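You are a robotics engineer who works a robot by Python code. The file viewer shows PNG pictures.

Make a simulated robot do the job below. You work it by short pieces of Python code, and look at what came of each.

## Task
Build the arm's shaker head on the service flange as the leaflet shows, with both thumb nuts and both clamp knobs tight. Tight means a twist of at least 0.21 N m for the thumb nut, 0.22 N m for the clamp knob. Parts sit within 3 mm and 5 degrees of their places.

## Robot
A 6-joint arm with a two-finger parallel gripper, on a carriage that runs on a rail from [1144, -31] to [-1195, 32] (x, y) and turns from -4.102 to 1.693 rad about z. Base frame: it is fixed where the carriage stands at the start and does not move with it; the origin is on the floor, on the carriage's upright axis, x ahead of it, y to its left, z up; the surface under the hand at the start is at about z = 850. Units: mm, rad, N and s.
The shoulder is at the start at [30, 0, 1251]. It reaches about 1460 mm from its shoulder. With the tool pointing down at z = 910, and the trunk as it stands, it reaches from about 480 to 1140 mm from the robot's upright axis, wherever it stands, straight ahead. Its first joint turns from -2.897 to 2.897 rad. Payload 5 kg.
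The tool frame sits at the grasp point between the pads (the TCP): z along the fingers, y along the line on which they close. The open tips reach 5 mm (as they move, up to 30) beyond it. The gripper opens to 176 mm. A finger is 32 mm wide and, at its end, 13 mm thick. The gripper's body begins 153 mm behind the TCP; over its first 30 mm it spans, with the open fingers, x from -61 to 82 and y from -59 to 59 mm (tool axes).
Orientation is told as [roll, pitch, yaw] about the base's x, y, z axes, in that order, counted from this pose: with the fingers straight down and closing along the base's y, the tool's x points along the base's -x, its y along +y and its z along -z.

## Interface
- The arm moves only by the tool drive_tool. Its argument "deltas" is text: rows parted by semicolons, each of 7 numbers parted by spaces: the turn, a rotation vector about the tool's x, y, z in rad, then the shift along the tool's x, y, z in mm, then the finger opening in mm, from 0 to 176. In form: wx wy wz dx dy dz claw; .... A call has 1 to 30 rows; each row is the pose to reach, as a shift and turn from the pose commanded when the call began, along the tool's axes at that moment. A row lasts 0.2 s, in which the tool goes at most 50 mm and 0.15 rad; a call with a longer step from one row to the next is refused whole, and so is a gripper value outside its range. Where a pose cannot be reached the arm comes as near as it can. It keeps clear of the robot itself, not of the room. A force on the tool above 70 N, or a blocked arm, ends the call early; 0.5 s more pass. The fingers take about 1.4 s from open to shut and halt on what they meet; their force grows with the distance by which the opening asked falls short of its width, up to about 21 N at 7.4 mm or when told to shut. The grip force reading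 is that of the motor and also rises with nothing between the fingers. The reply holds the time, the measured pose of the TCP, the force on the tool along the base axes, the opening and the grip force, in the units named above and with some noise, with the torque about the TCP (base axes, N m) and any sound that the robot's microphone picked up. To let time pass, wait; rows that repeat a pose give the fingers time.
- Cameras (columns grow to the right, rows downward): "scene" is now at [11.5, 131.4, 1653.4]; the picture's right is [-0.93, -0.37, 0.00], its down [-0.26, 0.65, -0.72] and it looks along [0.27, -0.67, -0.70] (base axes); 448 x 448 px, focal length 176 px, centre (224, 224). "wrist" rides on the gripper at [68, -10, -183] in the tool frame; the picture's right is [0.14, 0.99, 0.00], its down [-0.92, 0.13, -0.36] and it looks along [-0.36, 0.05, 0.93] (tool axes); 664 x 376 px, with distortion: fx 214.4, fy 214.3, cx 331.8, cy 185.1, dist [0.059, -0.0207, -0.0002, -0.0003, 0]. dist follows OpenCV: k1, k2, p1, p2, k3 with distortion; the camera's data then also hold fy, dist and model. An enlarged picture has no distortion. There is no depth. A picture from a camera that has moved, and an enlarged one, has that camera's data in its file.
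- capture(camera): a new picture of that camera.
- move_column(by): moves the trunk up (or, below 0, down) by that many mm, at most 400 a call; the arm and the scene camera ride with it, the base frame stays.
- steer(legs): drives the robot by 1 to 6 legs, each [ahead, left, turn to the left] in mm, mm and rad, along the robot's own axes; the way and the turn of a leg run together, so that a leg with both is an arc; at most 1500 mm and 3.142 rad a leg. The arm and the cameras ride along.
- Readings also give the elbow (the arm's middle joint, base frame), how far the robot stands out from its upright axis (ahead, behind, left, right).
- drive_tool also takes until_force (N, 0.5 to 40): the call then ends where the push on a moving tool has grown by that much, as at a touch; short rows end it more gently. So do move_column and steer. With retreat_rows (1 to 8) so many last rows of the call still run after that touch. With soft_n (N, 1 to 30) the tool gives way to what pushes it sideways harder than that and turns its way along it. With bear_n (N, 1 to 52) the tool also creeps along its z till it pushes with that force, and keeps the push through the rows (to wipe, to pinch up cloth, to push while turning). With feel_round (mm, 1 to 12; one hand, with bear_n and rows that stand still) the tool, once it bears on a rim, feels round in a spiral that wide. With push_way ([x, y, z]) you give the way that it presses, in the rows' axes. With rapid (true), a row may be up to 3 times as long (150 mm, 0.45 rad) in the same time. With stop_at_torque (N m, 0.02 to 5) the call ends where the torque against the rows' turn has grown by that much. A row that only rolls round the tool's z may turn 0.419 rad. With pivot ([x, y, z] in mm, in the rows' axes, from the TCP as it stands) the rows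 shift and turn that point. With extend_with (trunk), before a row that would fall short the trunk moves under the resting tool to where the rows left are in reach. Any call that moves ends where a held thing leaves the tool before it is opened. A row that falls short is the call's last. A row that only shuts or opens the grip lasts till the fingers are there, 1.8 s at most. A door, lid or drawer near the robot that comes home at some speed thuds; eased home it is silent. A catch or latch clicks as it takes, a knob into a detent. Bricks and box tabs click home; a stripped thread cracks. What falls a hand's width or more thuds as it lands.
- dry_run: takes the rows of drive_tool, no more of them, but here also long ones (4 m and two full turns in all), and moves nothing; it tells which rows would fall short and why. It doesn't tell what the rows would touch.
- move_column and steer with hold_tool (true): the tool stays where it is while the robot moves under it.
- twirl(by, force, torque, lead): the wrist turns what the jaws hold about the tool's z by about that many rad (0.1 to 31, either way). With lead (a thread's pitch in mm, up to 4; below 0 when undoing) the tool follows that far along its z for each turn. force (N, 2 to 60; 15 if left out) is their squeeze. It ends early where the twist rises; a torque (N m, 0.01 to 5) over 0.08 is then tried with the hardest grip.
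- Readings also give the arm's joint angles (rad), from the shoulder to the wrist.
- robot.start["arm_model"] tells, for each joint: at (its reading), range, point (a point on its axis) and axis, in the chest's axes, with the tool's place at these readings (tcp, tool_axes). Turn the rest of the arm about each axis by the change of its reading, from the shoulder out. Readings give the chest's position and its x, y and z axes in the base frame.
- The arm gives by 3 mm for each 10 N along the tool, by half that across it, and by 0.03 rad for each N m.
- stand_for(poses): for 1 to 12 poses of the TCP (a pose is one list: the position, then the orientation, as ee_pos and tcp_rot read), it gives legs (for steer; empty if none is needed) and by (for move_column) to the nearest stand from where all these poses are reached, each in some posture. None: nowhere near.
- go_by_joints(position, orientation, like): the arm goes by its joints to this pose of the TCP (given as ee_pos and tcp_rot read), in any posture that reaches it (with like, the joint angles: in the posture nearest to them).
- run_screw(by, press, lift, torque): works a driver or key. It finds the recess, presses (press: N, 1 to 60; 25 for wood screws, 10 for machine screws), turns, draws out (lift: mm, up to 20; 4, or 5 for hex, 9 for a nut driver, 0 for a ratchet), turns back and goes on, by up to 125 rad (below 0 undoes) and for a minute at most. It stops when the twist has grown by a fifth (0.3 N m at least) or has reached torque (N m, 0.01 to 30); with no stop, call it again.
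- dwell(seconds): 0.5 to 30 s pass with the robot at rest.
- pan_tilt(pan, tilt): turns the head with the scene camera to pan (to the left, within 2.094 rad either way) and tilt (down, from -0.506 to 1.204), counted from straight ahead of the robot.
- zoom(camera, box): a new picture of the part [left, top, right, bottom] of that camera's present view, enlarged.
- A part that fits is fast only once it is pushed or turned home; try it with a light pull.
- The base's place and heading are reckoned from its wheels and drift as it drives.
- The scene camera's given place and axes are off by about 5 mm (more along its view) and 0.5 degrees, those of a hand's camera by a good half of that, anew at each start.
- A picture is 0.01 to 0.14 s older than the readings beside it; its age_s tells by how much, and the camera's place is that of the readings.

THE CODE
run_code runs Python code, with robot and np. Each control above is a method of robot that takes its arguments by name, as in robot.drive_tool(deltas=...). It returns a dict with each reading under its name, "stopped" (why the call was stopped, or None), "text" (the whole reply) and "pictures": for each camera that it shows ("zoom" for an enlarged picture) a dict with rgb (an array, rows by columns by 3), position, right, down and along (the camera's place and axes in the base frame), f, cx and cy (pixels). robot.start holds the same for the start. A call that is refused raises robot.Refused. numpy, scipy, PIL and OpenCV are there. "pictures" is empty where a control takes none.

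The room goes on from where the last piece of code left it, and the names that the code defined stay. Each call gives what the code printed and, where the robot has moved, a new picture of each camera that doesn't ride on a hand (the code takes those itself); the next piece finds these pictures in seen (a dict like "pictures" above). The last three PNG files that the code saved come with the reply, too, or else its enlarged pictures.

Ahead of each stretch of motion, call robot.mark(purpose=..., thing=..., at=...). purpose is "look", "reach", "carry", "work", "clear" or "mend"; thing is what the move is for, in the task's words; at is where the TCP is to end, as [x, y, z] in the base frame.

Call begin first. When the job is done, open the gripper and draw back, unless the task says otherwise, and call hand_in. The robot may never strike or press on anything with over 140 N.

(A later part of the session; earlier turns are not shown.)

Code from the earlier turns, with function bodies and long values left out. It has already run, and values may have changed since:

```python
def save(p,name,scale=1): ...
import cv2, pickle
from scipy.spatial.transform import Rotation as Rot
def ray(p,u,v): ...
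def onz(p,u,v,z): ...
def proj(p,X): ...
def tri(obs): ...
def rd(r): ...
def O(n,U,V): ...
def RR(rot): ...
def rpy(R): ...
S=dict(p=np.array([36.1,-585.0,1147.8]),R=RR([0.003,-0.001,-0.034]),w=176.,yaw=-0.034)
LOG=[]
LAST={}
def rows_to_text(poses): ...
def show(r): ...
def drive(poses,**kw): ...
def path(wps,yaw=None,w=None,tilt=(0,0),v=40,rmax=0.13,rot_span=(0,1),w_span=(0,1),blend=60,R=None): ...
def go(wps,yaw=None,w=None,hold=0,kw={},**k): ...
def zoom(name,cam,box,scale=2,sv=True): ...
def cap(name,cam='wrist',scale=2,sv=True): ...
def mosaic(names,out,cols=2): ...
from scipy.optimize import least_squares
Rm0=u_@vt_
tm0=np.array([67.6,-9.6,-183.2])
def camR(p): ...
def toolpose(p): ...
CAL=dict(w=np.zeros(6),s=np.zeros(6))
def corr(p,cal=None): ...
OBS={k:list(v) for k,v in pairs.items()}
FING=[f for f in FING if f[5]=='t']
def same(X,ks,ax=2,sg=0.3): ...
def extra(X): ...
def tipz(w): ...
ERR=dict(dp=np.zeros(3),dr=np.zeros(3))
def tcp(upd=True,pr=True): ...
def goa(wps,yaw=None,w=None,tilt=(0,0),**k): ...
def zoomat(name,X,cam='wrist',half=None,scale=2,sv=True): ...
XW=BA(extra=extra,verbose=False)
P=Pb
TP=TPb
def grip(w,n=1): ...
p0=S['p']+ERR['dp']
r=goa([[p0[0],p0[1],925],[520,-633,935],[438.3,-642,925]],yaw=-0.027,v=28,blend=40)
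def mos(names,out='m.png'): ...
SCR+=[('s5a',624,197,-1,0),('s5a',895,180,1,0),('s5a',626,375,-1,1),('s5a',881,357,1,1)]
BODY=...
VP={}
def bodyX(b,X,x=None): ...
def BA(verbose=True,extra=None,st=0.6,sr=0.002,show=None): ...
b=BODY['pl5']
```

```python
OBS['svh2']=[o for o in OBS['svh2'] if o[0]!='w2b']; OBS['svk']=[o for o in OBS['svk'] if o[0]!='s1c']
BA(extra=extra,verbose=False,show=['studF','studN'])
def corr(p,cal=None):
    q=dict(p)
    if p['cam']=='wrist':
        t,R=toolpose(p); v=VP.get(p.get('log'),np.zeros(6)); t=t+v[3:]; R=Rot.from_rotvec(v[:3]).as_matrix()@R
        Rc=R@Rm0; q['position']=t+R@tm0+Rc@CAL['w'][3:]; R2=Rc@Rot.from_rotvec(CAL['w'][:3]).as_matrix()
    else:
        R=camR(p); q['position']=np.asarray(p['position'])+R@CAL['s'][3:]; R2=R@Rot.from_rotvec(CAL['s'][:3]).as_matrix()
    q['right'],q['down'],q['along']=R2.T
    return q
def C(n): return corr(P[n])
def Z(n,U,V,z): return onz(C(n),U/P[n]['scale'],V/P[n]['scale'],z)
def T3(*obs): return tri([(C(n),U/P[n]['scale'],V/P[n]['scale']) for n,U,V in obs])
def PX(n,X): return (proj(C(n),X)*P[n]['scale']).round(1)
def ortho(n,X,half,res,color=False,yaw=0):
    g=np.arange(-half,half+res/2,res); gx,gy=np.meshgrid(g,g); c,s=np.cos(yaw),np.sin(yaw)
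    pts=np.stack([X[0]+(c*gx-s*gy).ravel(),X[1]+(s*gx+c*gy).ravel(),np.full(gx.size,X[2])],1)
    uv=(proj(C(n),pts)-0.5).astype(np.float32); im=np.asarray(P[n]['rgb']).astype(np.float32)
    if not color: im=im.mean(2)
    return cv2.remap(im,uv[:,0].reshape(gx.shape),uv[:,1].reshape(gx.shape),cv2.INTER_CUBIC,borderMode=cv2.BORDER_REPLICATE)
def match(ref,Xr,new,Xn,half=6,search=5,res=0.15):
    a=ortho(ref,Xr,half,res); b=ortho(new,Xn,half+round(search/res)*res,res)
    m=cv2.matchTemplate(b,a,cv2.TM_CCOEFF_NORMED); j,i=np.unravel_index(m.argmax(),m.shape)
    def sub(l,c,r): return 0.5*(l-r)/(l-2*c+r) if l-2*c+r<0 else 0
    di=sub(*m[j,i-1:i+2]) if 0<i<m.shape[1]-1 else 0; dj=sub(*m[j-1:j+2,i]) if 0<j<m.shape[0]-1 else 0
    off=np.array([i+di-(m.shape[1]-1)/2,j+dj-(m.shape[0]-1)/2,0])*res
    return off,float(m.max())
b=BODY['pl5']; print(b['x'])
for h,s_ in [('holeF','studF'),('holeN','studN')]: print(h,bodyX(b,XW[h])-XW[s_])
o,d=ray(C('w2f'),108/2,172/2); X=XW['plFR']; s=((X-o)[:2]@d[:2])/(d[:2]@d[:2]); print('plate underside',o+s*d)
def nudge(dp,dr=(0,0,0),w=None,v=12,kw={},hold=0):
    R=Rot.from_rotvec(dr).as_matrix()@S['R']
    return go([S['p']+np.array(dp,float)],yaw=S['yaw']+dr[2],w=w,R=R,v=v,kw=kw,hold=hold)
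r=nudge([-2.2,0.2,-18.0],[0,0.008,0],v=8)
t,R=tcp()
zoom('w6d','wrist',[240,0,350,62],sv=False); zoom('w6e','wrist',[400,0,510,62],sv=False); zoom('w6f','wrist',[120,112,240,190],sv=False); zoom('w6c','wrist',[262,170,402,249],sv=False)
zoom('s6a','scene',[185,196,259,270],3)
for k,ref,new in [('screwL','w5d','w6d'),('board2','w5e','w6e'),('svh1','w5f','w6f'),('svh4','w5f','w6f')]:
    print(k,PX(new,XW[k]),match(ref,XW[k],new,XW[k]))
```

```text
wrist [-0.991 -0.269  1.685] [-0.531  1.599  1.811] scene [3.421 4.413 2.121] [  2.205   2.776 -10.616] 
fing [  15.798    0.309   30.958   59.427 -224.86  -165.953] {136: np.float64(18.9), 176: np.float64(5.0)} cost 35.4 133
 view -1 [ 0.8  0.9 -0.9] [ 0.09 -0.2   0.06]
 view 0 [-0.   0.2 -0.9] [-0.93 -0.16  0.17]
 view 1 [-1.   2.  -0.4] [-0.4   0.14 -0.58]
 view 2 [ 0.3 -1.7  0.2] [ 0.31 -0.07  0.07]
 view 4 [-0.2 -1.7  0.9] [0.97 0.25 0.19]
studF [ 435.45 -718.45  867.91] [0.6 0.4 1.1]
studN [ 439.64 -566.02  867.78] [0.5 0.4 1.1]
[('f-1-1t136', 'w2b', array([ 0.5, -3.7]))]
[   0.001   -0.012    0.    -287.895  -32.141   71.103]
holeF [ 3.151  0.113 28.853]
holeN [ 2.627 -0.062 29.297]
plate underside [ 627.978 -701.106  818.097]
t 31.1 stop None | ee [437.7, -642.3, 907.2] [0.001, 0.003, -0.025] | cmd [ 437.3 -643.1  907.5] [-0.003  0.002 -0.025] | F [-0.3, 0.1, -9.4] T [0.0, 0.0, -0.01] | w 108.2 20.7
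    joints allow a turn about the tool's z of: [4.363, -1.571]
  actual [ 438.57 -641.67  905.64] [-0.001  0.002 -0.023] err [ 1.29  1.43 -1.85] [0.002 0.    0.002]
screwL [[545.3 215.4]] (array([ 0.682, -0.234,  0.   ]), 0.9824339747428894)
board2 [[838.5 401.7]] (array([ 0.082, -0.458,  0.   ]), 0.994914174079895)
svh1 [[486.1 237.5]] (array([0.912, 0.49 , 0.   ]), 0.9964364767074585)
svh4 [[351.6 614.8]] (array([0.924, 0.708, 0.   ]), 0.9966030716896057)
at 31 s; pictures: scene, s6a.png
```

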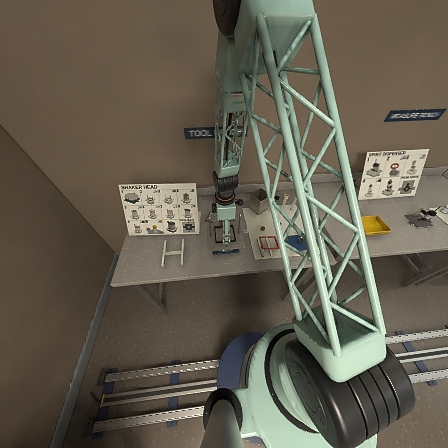

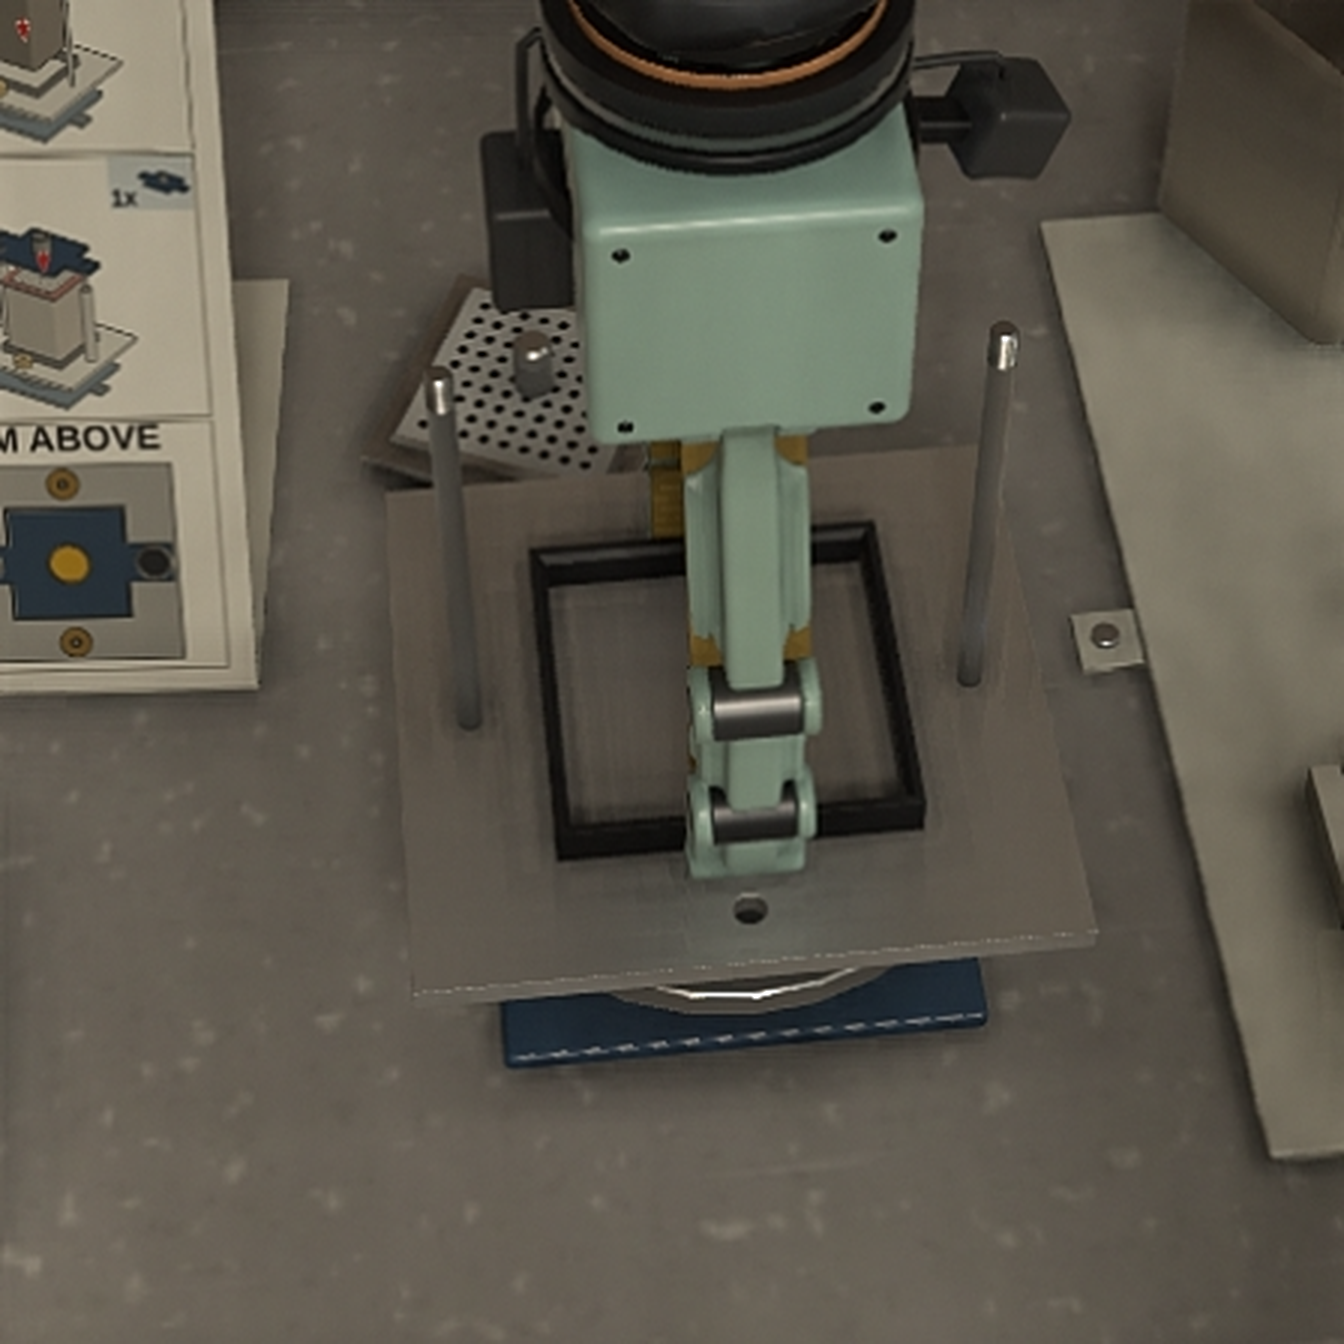

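```python
def addtrack(k,ref,new,minc=0.9,**kw):
    refo=[o for o in OBS[k] if o[0]==ref][0]
    Xr=Z(*refo,XW[k][2]); off,c=match(ref,Xr,new,XW[k],**kw); U,V=PX(new,XW[k]+off)[0]
    OBS[k]=[o for o in OBS[k] if o[0]!=new]
    if c>minc: OBS[k].append((new,U,V))
    else: print('no match',k,c)
    return off,c
for k,ref,new in [('screwL','w5d','w6d'),('board2','w5e','w6e'),('svh1','w5f','w6f'),('svh4','w5f','w6f'),('svh2','w5f','w6f')]: addtrack(k,ref,new,half=4)
a=np.asarray(P['w5c']['rgb']).astype(np.float32).mean(2); b_=np.asarray(P['w6c']['rgb']).astype(np.float32).mean(2)
print('in-hand shift',cv2.phaseCorrelate(a[150:350,20:600].copy(),b_[150:350,20:600].copy()))
for k in ['w5a','w5b']: P[k+'_6']=dict(P[k],**{x:P['w6c'][x] for x in ['position','right','down','along','log']})
BODY['pl6']=dict(c=np.array([729.,-610,826]),x=np.array([0,0,0,-290.,-32,53]),obs=[('plFR','w5a_6',126,81),('seatFR','w5a_6',526,684),('plNR','w5b_6',1147,171),('seatNR','w5b_6',645,618),('seatNL','w6c',1083,572),('seatFL','w6c',111,458),
 ('holeN','s6a',750,908),('plNL','s6a',413,994),('plNR','s6a',1098,932),('rodR','s6a',1004,330),('seatFL','s6a',530,549),('seatFR','s6a',873,521)])
SCR+=[('s6a',621,255,-1,0),('s6a',887,236,1,0),('s6a',626,427,-1,1),('s6a',877,407,1,1)]
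BA(extra=extra,verbose=False,show=['studF','studN'])
b=BODY['pl6']; print(b['x'])
for h,s_ in [('holeF','studF'),('holeN','studN')]: print(h,bodyX(b,XW[h])-XW[s_])
def truepose(l): 
    v=VP.get(l,np.zeros(6)); return TP[l][0]+v[3:],Rot.from_rotvec(v[:3]).as_matrix()@TP[l][1]
for l in sorted(VP):
    if l<0: continue
    t,R=truepose(l); L=LOG[l]
    print(l,'true-cmd',(t-L['p']).round(2),(Rot.from_matrix(R@L['R'].T).as_rotvec()*1000).round(1),'true-cam',VP[l][3:].round(2),'true-ee',(t-L['ee']).round(2),((rpy(R)-L['rot'])*1000).round(1))
```

```text
in-hand shift ((-0.0026893570471315797, -0.011453541083227492), 0.9866219437917073)
wrist [-0.973 -0.428  1.724] [-0.494  1.602  1.77 ] scene [3.466 4.53  1.947] [  1.916   2.862 -10.523] 
fing [  15.802    0.325   30.944   59.419 -224.91  -165.981] {136: np.float64(18.9), 176: np.float64(5.0)} cost 41.7 154
 view -1 [ 1.   0.9 -0.5] [ 0.19 -0.28  0.01]
 view 0 [-0.2  0.6 -0.6] [-0.77 -0.13  0.14]
 view 1 [-1.1  2.2 -0.3] [-0.27  0.2  -0.65]
 view 2 [ 0.2 -1.5  0.3] [ 0.43 -0.02 -0.01]
 view 4 [-0.1 -1.2  1.4] [1.11 0.27 0.07]
 view 5 [ 0.1 -1.3 -2.4] [-0.46 -0.09  0.35]
studF [ 435.59 -718.46  867.86] [0.5 0.4 1.1]
studN [ 439.75 -566.01  867.73] [0.5 0.3 1.1]
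[('f-1-1t136', 'w2b', array([ 0.5, -3.7]))]
[   0.001    0.001    0.002 -289.764  -32.015   53.081]
holeF [ 1.334  0.274 10.823]
holeN [ 0.629  0.073 11.334]
0 true-cmd [0.38 1.2  0.21] [5.1 1.6 2.3] true-cam [-0.77 -0.13  0.14] true-ee [ 0.28  0.3  -0.69] [ 1.  -0.2 -0.7]
1 true-cmd [ 0.49  1.42 -0.89] [ 3.9  6.4 -0.9] true-cam [-0.27  0.2  -0.65] true-ee [ 0.49  1.22 -0.29] [-1.2  2.5  2.1]
2 true-cmd [-0.68  1.34 -0.5 ] [ 2.6  4.3 -1.5] true-cam [ 0.43 -0.02 -0.01] true-ee [ 0.06  0.11 -1.04] [-0.5  0.1  1.6]
4 true-cmd [ 0.19  1.38 -1.53] [ 2.4 -5.3 -1. ] true-cam [1.11 0.27 0.07] true-ee [ 1.07 -0.22 -1.35] [ 1.2 -0.1  1.7]
5 true-cmd [ 0.83  1.34 -1.5 ] [ 2.1 -1.2 -0.3] true-cam [-0.46 -0.09  0.35] true-ee [ 0.41  0.55 -1.22] [-1.5 -2.  -0.5]
at 31 s; pictures: none, as the robot has not moved
```

```python
def resync(r=None,off=None):
    """after an early stop: guess commanded pose from readings"""
    r=r or LAST
    t,R=toolpose(robot.capture(camera='wrist')['pictures']['wrist']); TP[len(LOG)-1]=(t,R)
    est=(t+np.array(r['ee_pos'])+EE)/2
    return est
EE=np.array([0.4,0.4,-0.9])
def descend(dz,first=None,step=2.5,force=5,dr=(0,0,0),**kw):
    """straight down with optional lateral fix in the first row"""
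    p0=S['p'].copy(); R=Rot.from_rotvec(dr).as_matrix()@S['R']; poses=[]
    base=p0+(np.array(first,float) if first is not None else 0)
    if first is not None: poses+=[(base,R,S['w'])]
    n=int(np.ceil(abs(dz)/step))
    poses+=[(base+[0,0,-dz*(i+1)/n],R,S['w']) for i in range(n)]
    off=OFF.copy()
    r=drive(poses,until_force=force,**kw); S['yaw']+=dr[2]
    if r['stopped']:
        est=resync(r); S['p'][2]=est[2]-off[2]+0*0.3*r['contact_force'][2]; LOG[-1]['p']=S['p'].copy(); print('   stopped at true',est.round(2))
    return r
OFF=np.array([0.3,1.35,-0.5])
r=descend(27,first=[-1.0,-0.15,-1.0],dr=(-0.001,-0.001,-0.004),force=7)
tcp(); zoom('s7a','scene',[185,196,259,270],3); cap('w7')
```

```text
t 34.1 stop stopped in row 12: the force on the tool changed by as much as was asked; the commanded pose now lies on the row's line, as far along as the tool got | ee [436.3, -641.0, 883.5] [0.0, 0.003, -0.025] | cmd [ 436.3 -643.2  879.5] [-0.004  0.001 -0.029] | F [0.0, 0.4, -9.5] T [0.0, -0.01, 0.0] | w 108.2 20.3
    joints allow a turn about the tool's z of: [4.363, -1.745] / stopped in row 12: the force on the tool changed by as much as was asked; the commanded pose now lies on the row's line, as far along as the tool got
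   stopped at true [ 436.49 -641.16  883.25]
  actual [ 436.28 -641.72  883.91] [-0.001  0.001 -0.024] err [-0.    1.52  0.15] [0.003 0.    0.005]
at 34 s; pictures: scene, s7a.png, w7.png
```

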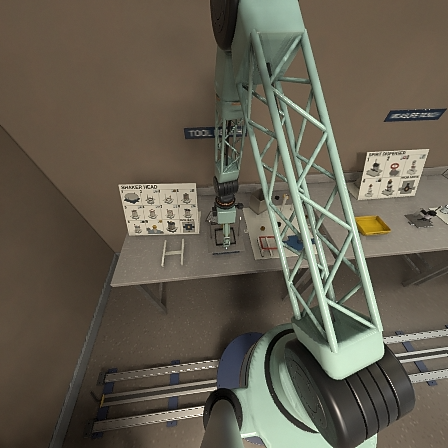

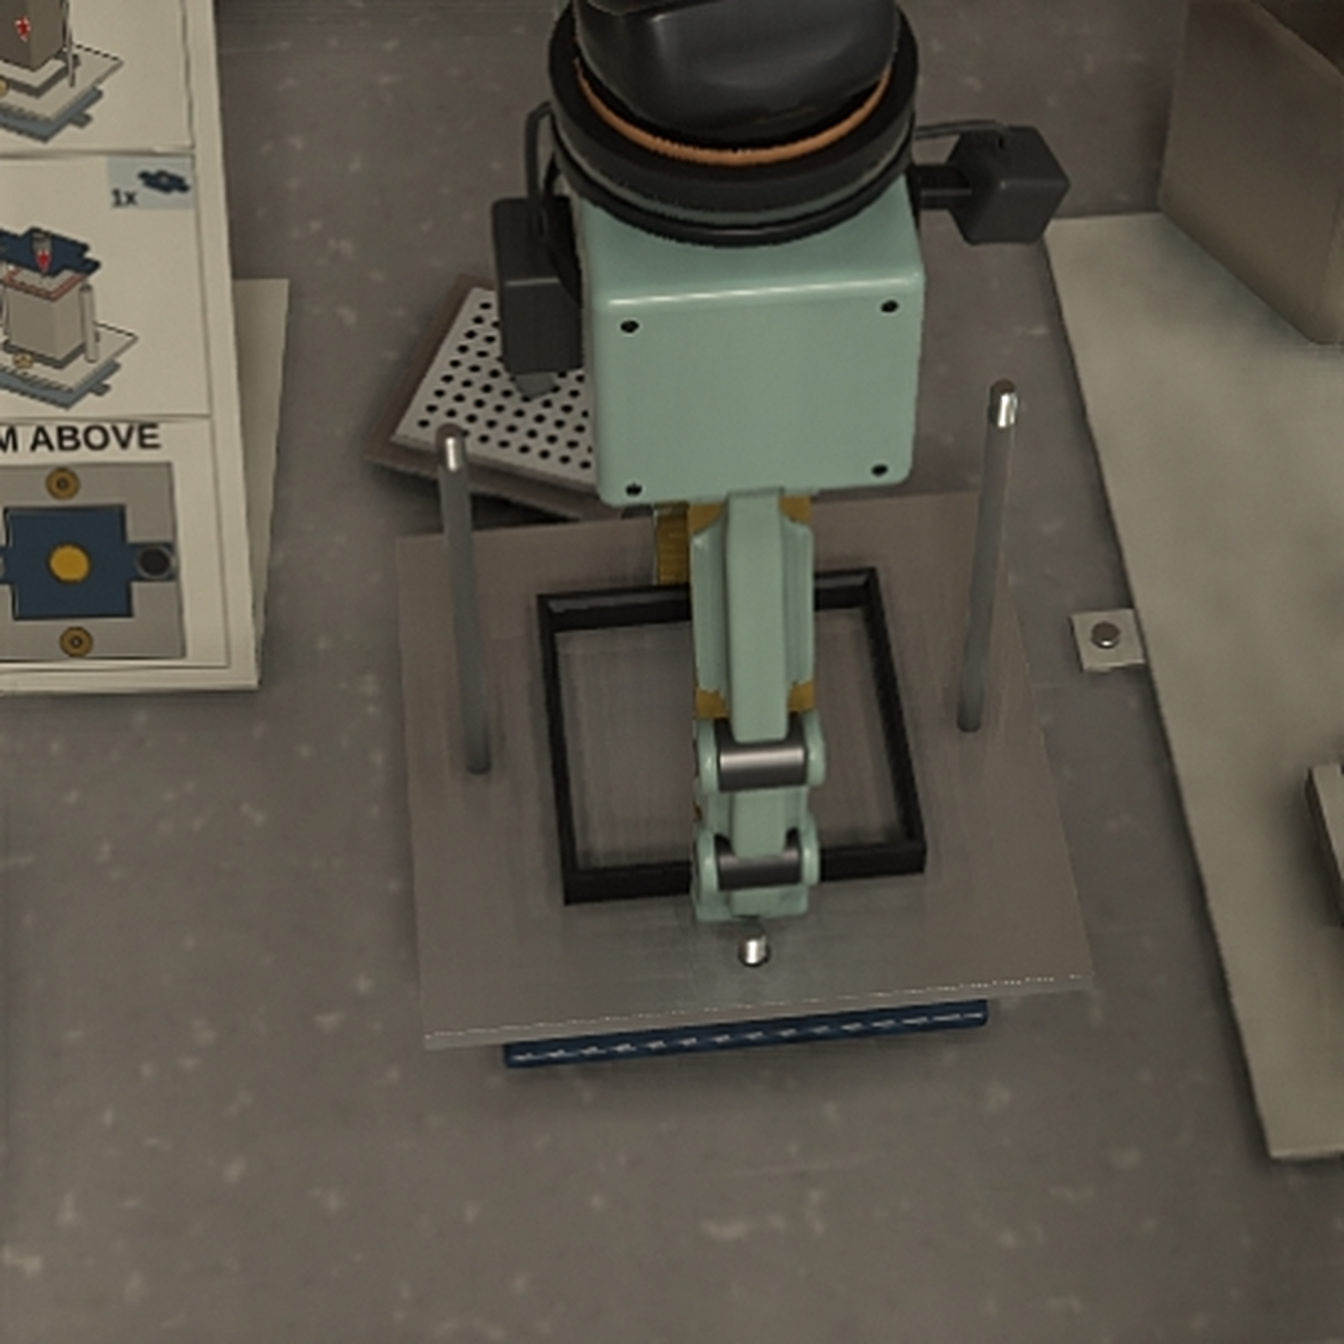

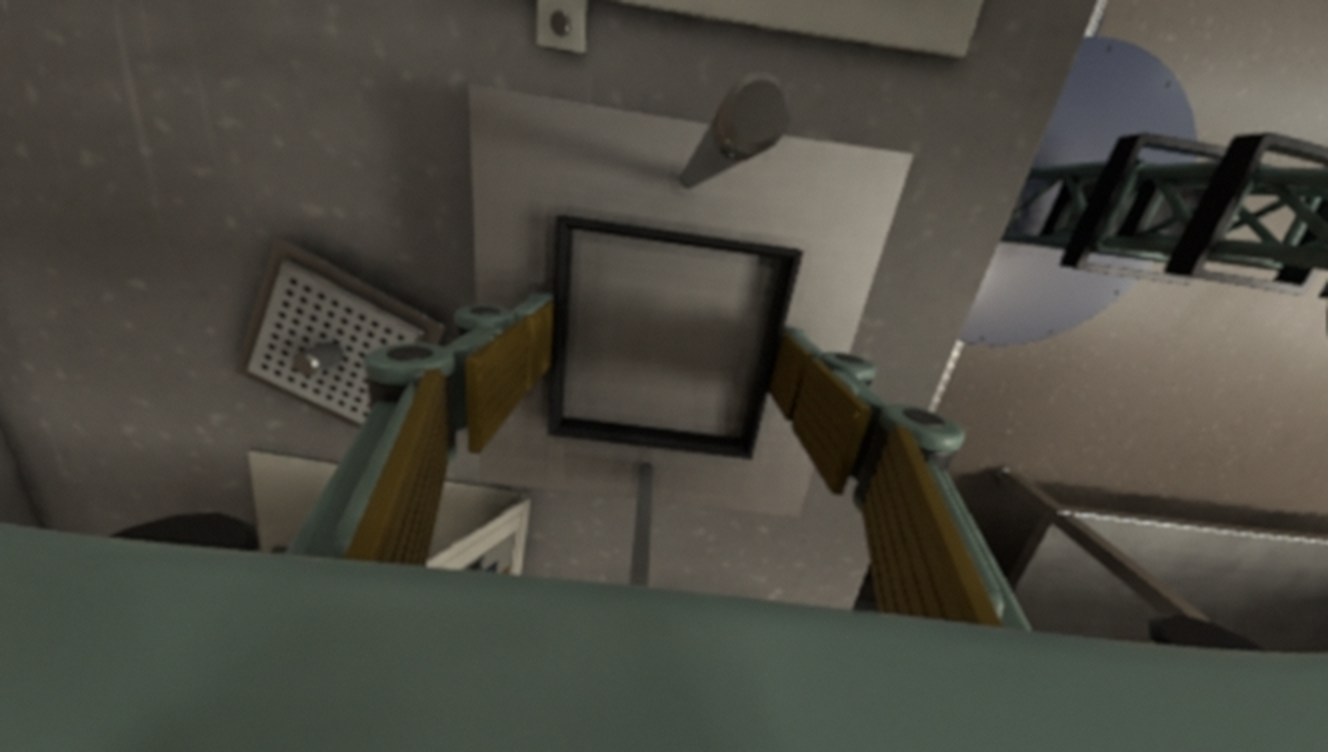

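```python
S['p'][2]=884.7
zoom('w7d','wrist',[230,0,340,62],sv=False); zoom('w7f','wrist',[112,112,232,200],sv=False); zoom('w7e','wrist',[410,0,520,62],sv=False)
r=nudge([0,0,-2.0],hold=2)
if r['contact_force'][2]>-6:
    robot.mark(purpose='clear',thing='base plate of the shaker head',at=[436,-642,960])
    p=S['p'].copy()
    r=drive([(p+[0,0,0.5],S['R'],113),(p+[0,0,1],S['R'],113),(p+[0,0,6],S['R'],113),(p+[0,0,18],S['R'],113),(p+[0,0,36],S['R'],118),(p+[-3,0,52],S['R'],128),(p+[-8,0,62],S['R'],136)])
    tcp(); cap('w8'); zoom('s8a','scene',[185,196,259,270],3)
```

```text
t 34.8 stop None | ee [436.2, -641.2, 883.2] [-0.006, -0.001, -0.027] | cmd [ 436.3 -643.2  882.7] [-0.004  0.001 -0.029] | F [-0.4, 0.3, -4.9] T [-0.31, 0.07, 0.01] | w 108.2 20.3
    mean force: [-0.39, 0.4, -3.62] / joints allow a turn about the tool's z of: [4.363, -1.745]
t 37.5 stop None | ee [427.6, -640.3, 943.7] [0.001, 0.0, -0.026] | cmd [ 428.3 -643.2  944.7] [-0.004  0.001 -0.029] | F [-1.1, -0.7, 0.1] T [0.0, -0.06, 0.03] | w 136.0 0.0
    joints allow a turn about the tool's z of: [4.363, -1.571]
  actual [ 427.16 -641.4   943.09] [ 0.001  0.    -0.025] err [-1.12  1.84 -1.61] [ 0.005 -0.001  0.004]
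at 37 s; pictures: scene, w8.png, s8a.png
```

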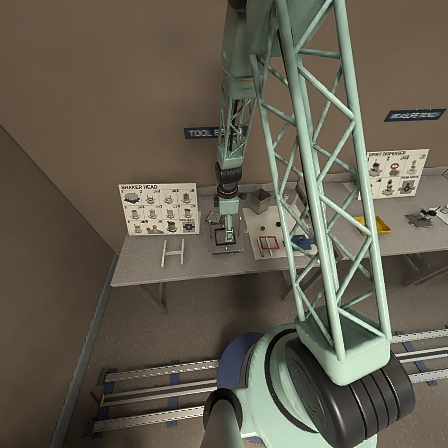

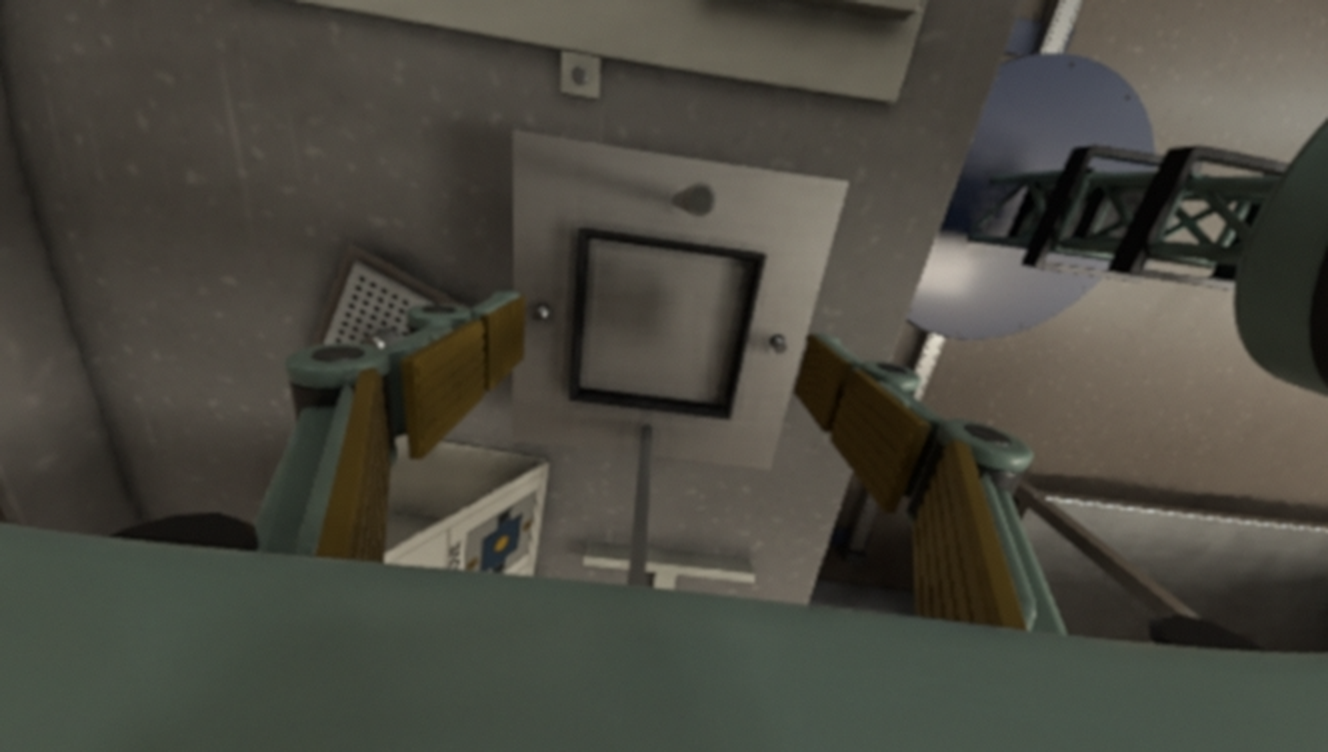

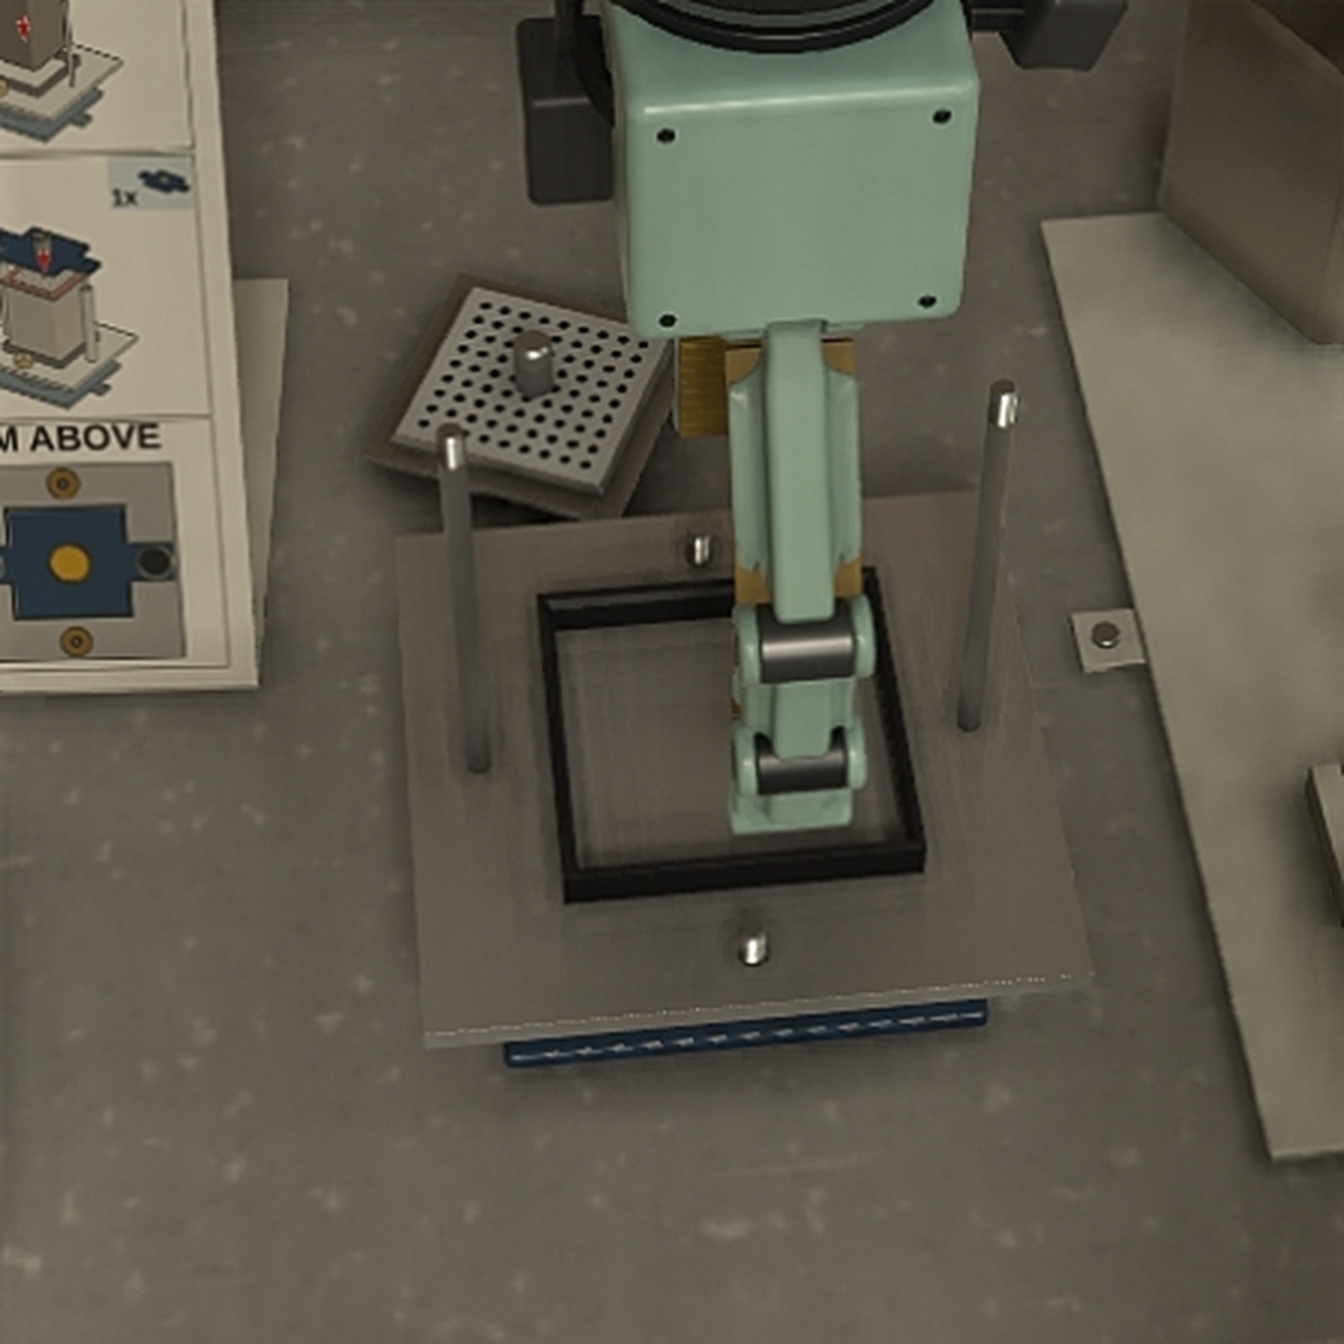

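```python
zoom('w8a','wrist',[250,55,390,134]); zoom('w8b','wrist',[330,75,440,137]); zoom('w8c','wrist',[245,145,355,207]); zoom('w8g','wrist',[325,155,435,217])
zoom('w8d','wrist',[240,10,350,72],sv=False); zoom('w8e','wrist',[390,10,500,72],sv=False); zoom('w8f','wrist',[140,112,250,174],sv=False)
for k in ['w8a','w8b','w8c']: save(P[k],k+'.png',2)
```

```text
at 37 s; pictures: w8a.png, w8b.png, w8c.png
```

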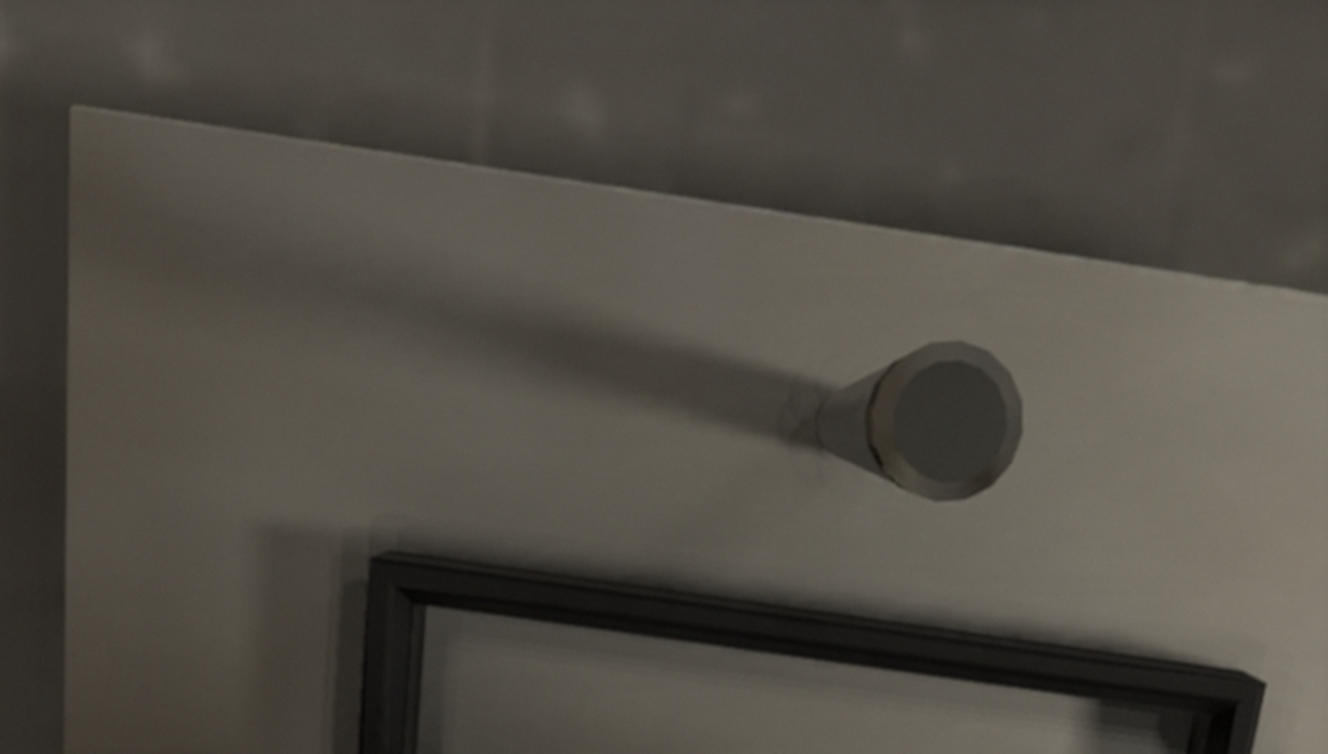

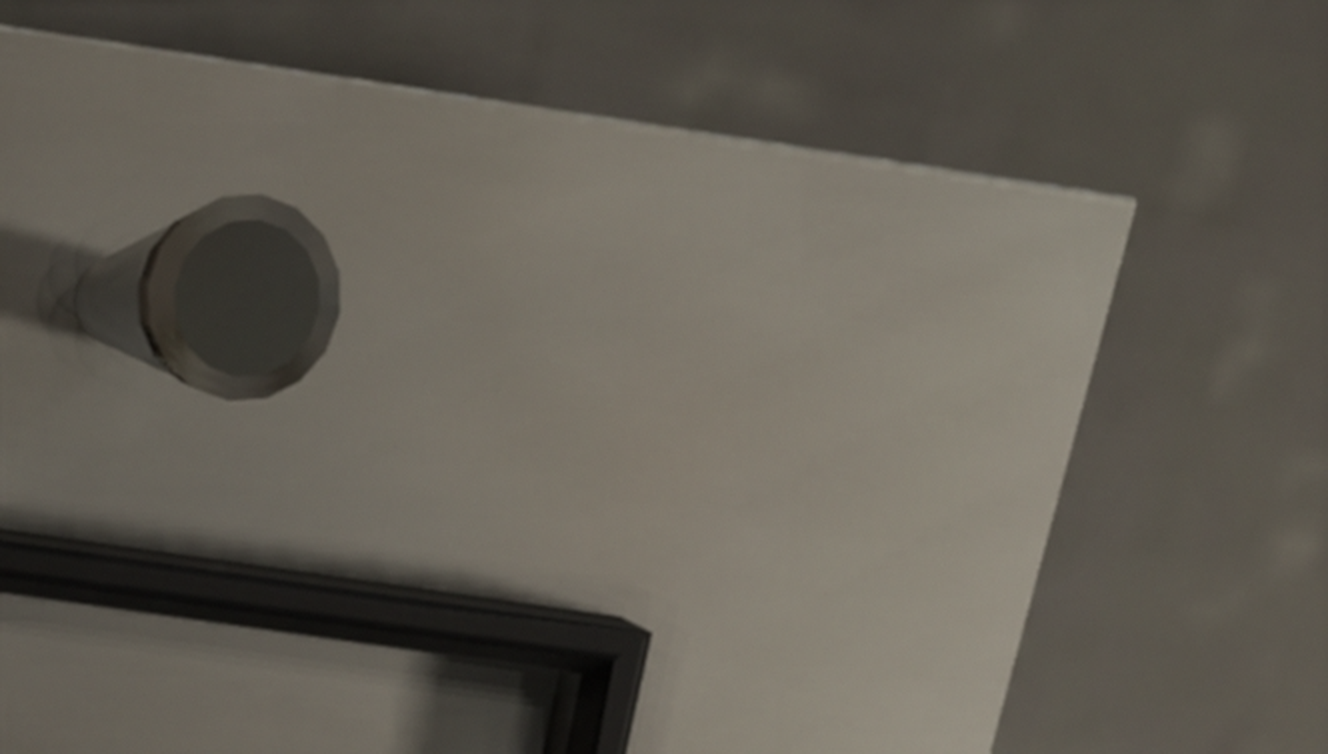

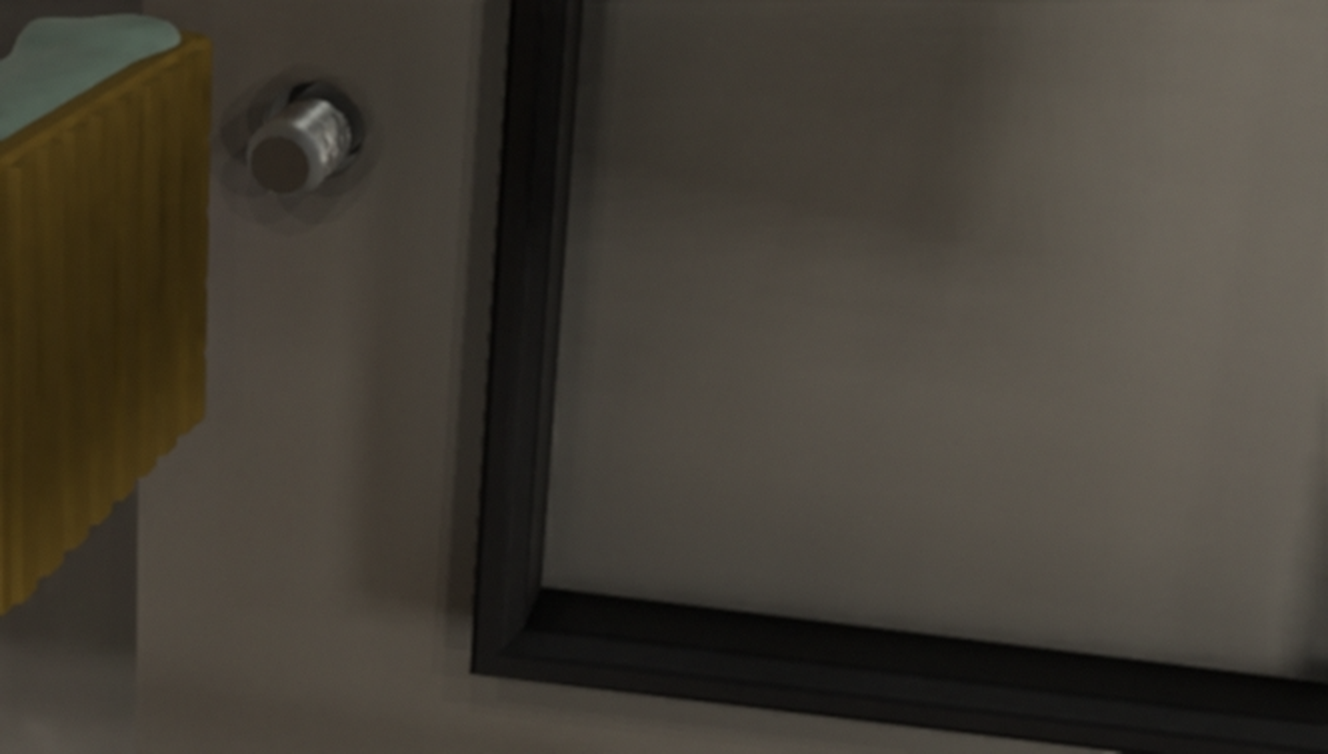

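View /workdir/runs/start0/w8g.png

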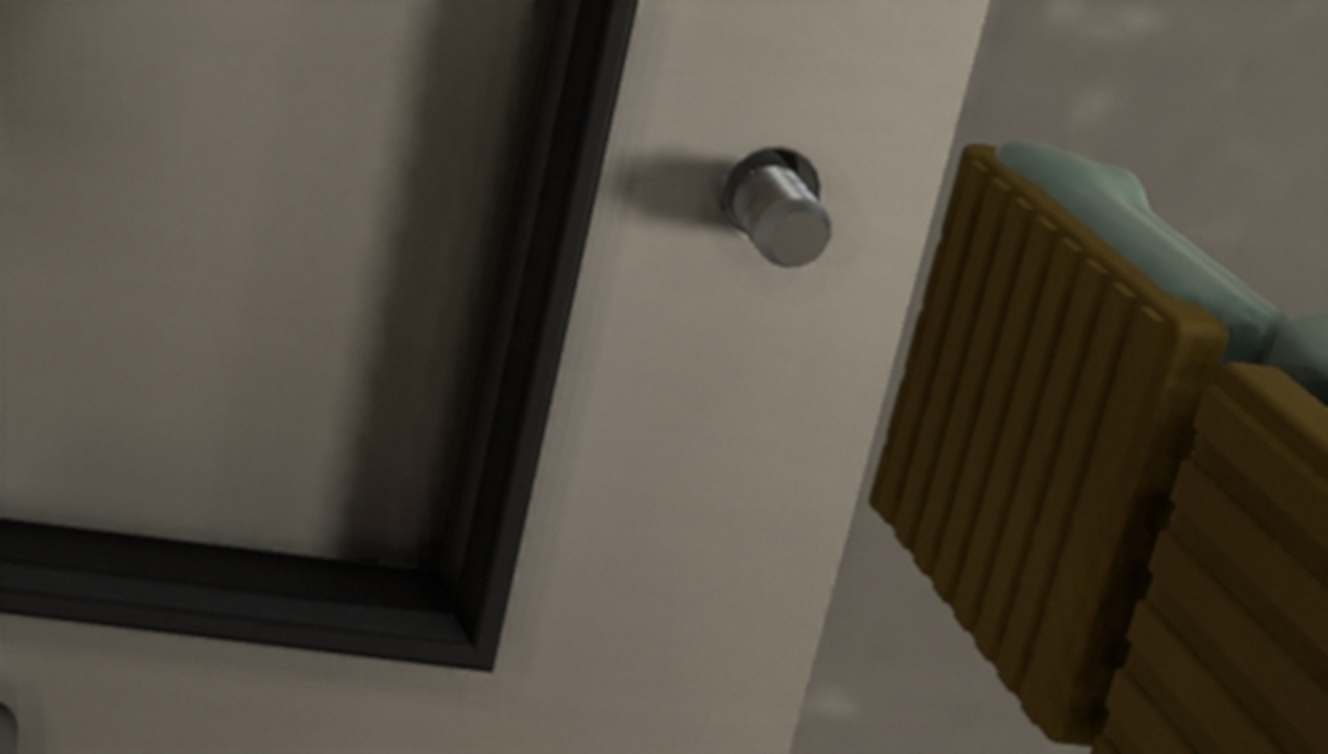

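```python
for k,ref,new in [('screwL','w5d','w8d'),('board2','w5e','w8e'),('svh1','w5f','w8f'),('screwL','w5d','w7d'),('board2','w5e','w7e'),('svh1','w5f','w7f'),('svh4','w5f','w7f'),('svh2','w5f','w7f')]: print(k,new,addtrack(k,ref,new,half=4))
OBS['studF'].append(('w8c',279,164)); OBS['studN'].append(('w8g',797,235))
BODY['pl8']=dict(c=np.array([729.,-610,826]),x=np.array([0,0,0,-290.,-32,30]),level=True,obs=[('plFR','w8a',71,105),('seatFR','w8a',370,559),('seatNR','w8a',1266,685),('rodR','w8a',949,420),
 ('plNR','w8b',1138,201),('seatNR','w8b',651,634),('rodR','w8b',246,297),('seatFL','w8c',471,673),('seatNL','w8g',494,671),('holeN','w8g',771,192),
 ('plNL','s8a',424,1038),('rodR','s8a',1002,388),('seatFL','s8a',537,594),('seatFR','s8a',876,566),('plFL','s8a',395,538)])
SCR+=[('s8a',666,135,-1,0),('s8a',942,116,1,0),('s8a',668,320,-1,1),('s8a',927,301,1,1),('s7a',630,326,-1,0),('s7a',889,306,1,0),('s7a',634,489,-1,1),('s7a',880,469,1,1)]
BA(extra=extra,verbose=False,show=['studF','studN','nutA','nutB','board2'])
b=BODY['pl8']; print(b['x'])
A={k:bodyX(b,XW[k]) for k in ['plFR','plNR','plNL','plFL','seatFR','seatNR','seatNL','seatFL','rodR','holeF','holeN']}
for k,v in A.items(): print(k,v.round(2))
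ctr=np.mean([A[k] for k in ['seatFR','seatNR','seatNL','seatFL']],0); A['rodL']=np.r_[2*ctr[:2]-A['rodR'][:2],A['rodR'][2]]; print(ctr,A['rodL'],PX('s8a',A['rodL']))
def report(ls):
  for l in ls:
    t,R=truepose(l); L=LOG[l]
    print(l,'true-cmd',(t-L['p']).round(2),(Rot.from_matrix(R@L['R'].T).as_rotvec()*1000).round(1),'true-cam',VP[l][3:].round(2),'true-ee',(t-L['ee']).round(2))
report([l for l in sorted(VP) if l>=0])
print('nutA width',np.linalg.norm(Z('s1d',323,742,818)-Z('s1d',405,736,818)),'knobA',np.linalg.norm(Z('s1d',583,668,818)-Z('s1d',679,668,818)))
for k,(U,V) in dict(t1=(165,152),t2=(337,69),t3=(510,194),t4=(336,290)).items(): print(k,Z('s1d',U,V,932))
```

```text
screwL w8d (array([-1.54, -0.78,  0.  ]), 0.9778383374214172)
board2 w8e (array([-1.513,  0.103,  0.   ]), 0.9947811365127563)
svh1 w8f (array([-0.841, -1.485,  0.   ]), 0.995784342288971)
screwL w7d (array([-0.764, -0.446,  0.   ]), 0.9895911812782288)
board2 w7e (array([-0.92 ,  0.474,  0.   ]), 0.9952051639556885)
svh1 w7f (array([ 0.191, -1.008,  0.   ]), 0.996670663356781)
svh4 w7f (array([ 0.607, -1.117,  0.   ]), 0.9964519143104553)
svh2 w7f (array([ 0.325, -0.688,  0.   ]), 0.9808643460273743)
wrist [-0.769 -0.077  1.909] [-0.579  1.656  2.083] scene [3.246 4.161 1.519] [  2.35    2.558 -10.718] 
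fing [  15.774    0.199   30.909   59.977 -225.293 -166.396] {136: np.float64(18.8), 176: np.float64(5.0)} cost 55.8 187
 view -1 [ 0.3  0.9 -0.3] [ 0.13 -0.34  0.19]
 view 0 [-0.4  1.3 -0.6] [-0.96 -0.19  0.51]
 view 1 [-0.5  1.8  0.1] [-0.41  0.07 -0.67]
 view 2 [ 0.6 -2.   0.4] [ 0.3  -0.1   0.04]
 view 4 [-0.4 -0.4  1.6] [0.91 0.25 0.49]
 view 5 [-0.2 -0.6 -2.2] [-0.67 -0.11  0.78]
 view 6 [-0.3 -0.2 -0.8] [ 0.04  0.04 -0.79]
 view 8 [ 0.9 -1.9  0.2] [ 0.59  0.34 -0.71]
nutB [-116.87 -769.58  814.54] [0.9 1.  1.9]
nutA [ 193.99 -706.02  820.36] [0.7 0.8 1.5]
board2 [ 289.87 -508.67  803.26] [0.5 0.4 1.2]
studF [ 435.55 -718.49  867.78] [0.4 0.4 1.1]
studN [ 439.54 -566.09  867.67] [0.4 0.3 1. ]
[]
[   0.      -0.       0.001 -291.377  -32.197   29.937]
plFR [ 336.81 -733.52  855.33]
plNR [ 341.56 -545.57  855.21]
plNL [ 536.54 -550.16  855.41]
plFL [ 532.71 -738.74  855.26]
seatFR [ 381.76 -694.83  869.08]
seatNR [ 384.34 -586.67  869.06]
seatNL [ 492.1  -589.43  869.53]
seatFL [ 489.46 -697.23  869.43]
rodR [ 360.78 -640.29 1008.87]
holeF [ 435.28 -718.36  855.36]
holeN [ 438.7  -566.1   855.64]
[ 436.916 -642.042  869.275] [ 513.05  -643.792 1008.872] [[447.6 431.9]]
0 true-cmd [0.2  1.14 0.58] [4.9 2.3 2.3] true-cam [-0.96 -0.19  0.51] true-ee [ 0.1   0.24 -0.32]
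1 true-cmd [ 0.35  1.29 -0.91] [ 4.5  6.  -0.5] true-cam [-0.41  0.07 -0.67] true-ee [ 0.35  1.09 -0.31]
2 true-cmd [-0.8   1.26 -0.45] [ 3.   3.8 -1.4] true-cam [ 0.3  -0.1   0.04] true-ee [-0.07  0.04 -0.99]
4 true-cmd [-0.02  1.35 -1.11] [ 2.1 -4.6 -0.8] true-cam [0.91 0.25 0.49] true-ee [ 0.86 -0.24 -0.93]
5 true-cmd [ 0.61  1.31 -1.07] [ 1.8 -0.4 -0.1] true-cam [-0.67 -0.11  0.78] true-ee [ 0.2   0.52 -0.79]
6 true-cmd [ 0.04  1.57 -0.64] [ 2.2 -0.2  4.4] true-cam [ 0.04  0.04 -0.79] true-ee [ 0.02 -0.68 -0.39]
8 true-cmd [-0.53  2.18 -2.32] [ 5.6 -2.8  4.1] true-cam [ 0.59  0.34 -0.71] true-ee [ 0.15 -0.76 -1.32]
nutA width 30.470451961311692 knobA 35.78080425954892
t1 [ 235.397 -906.722  932.   ]
t2 [ 157.598 -946.994  932.   ]
t3 [ 113.391 -866.557  932.   ]
t4 [ 191.809 -823.433  932.   ]
at 37 s; pictures: none, as the robot has not moved
```

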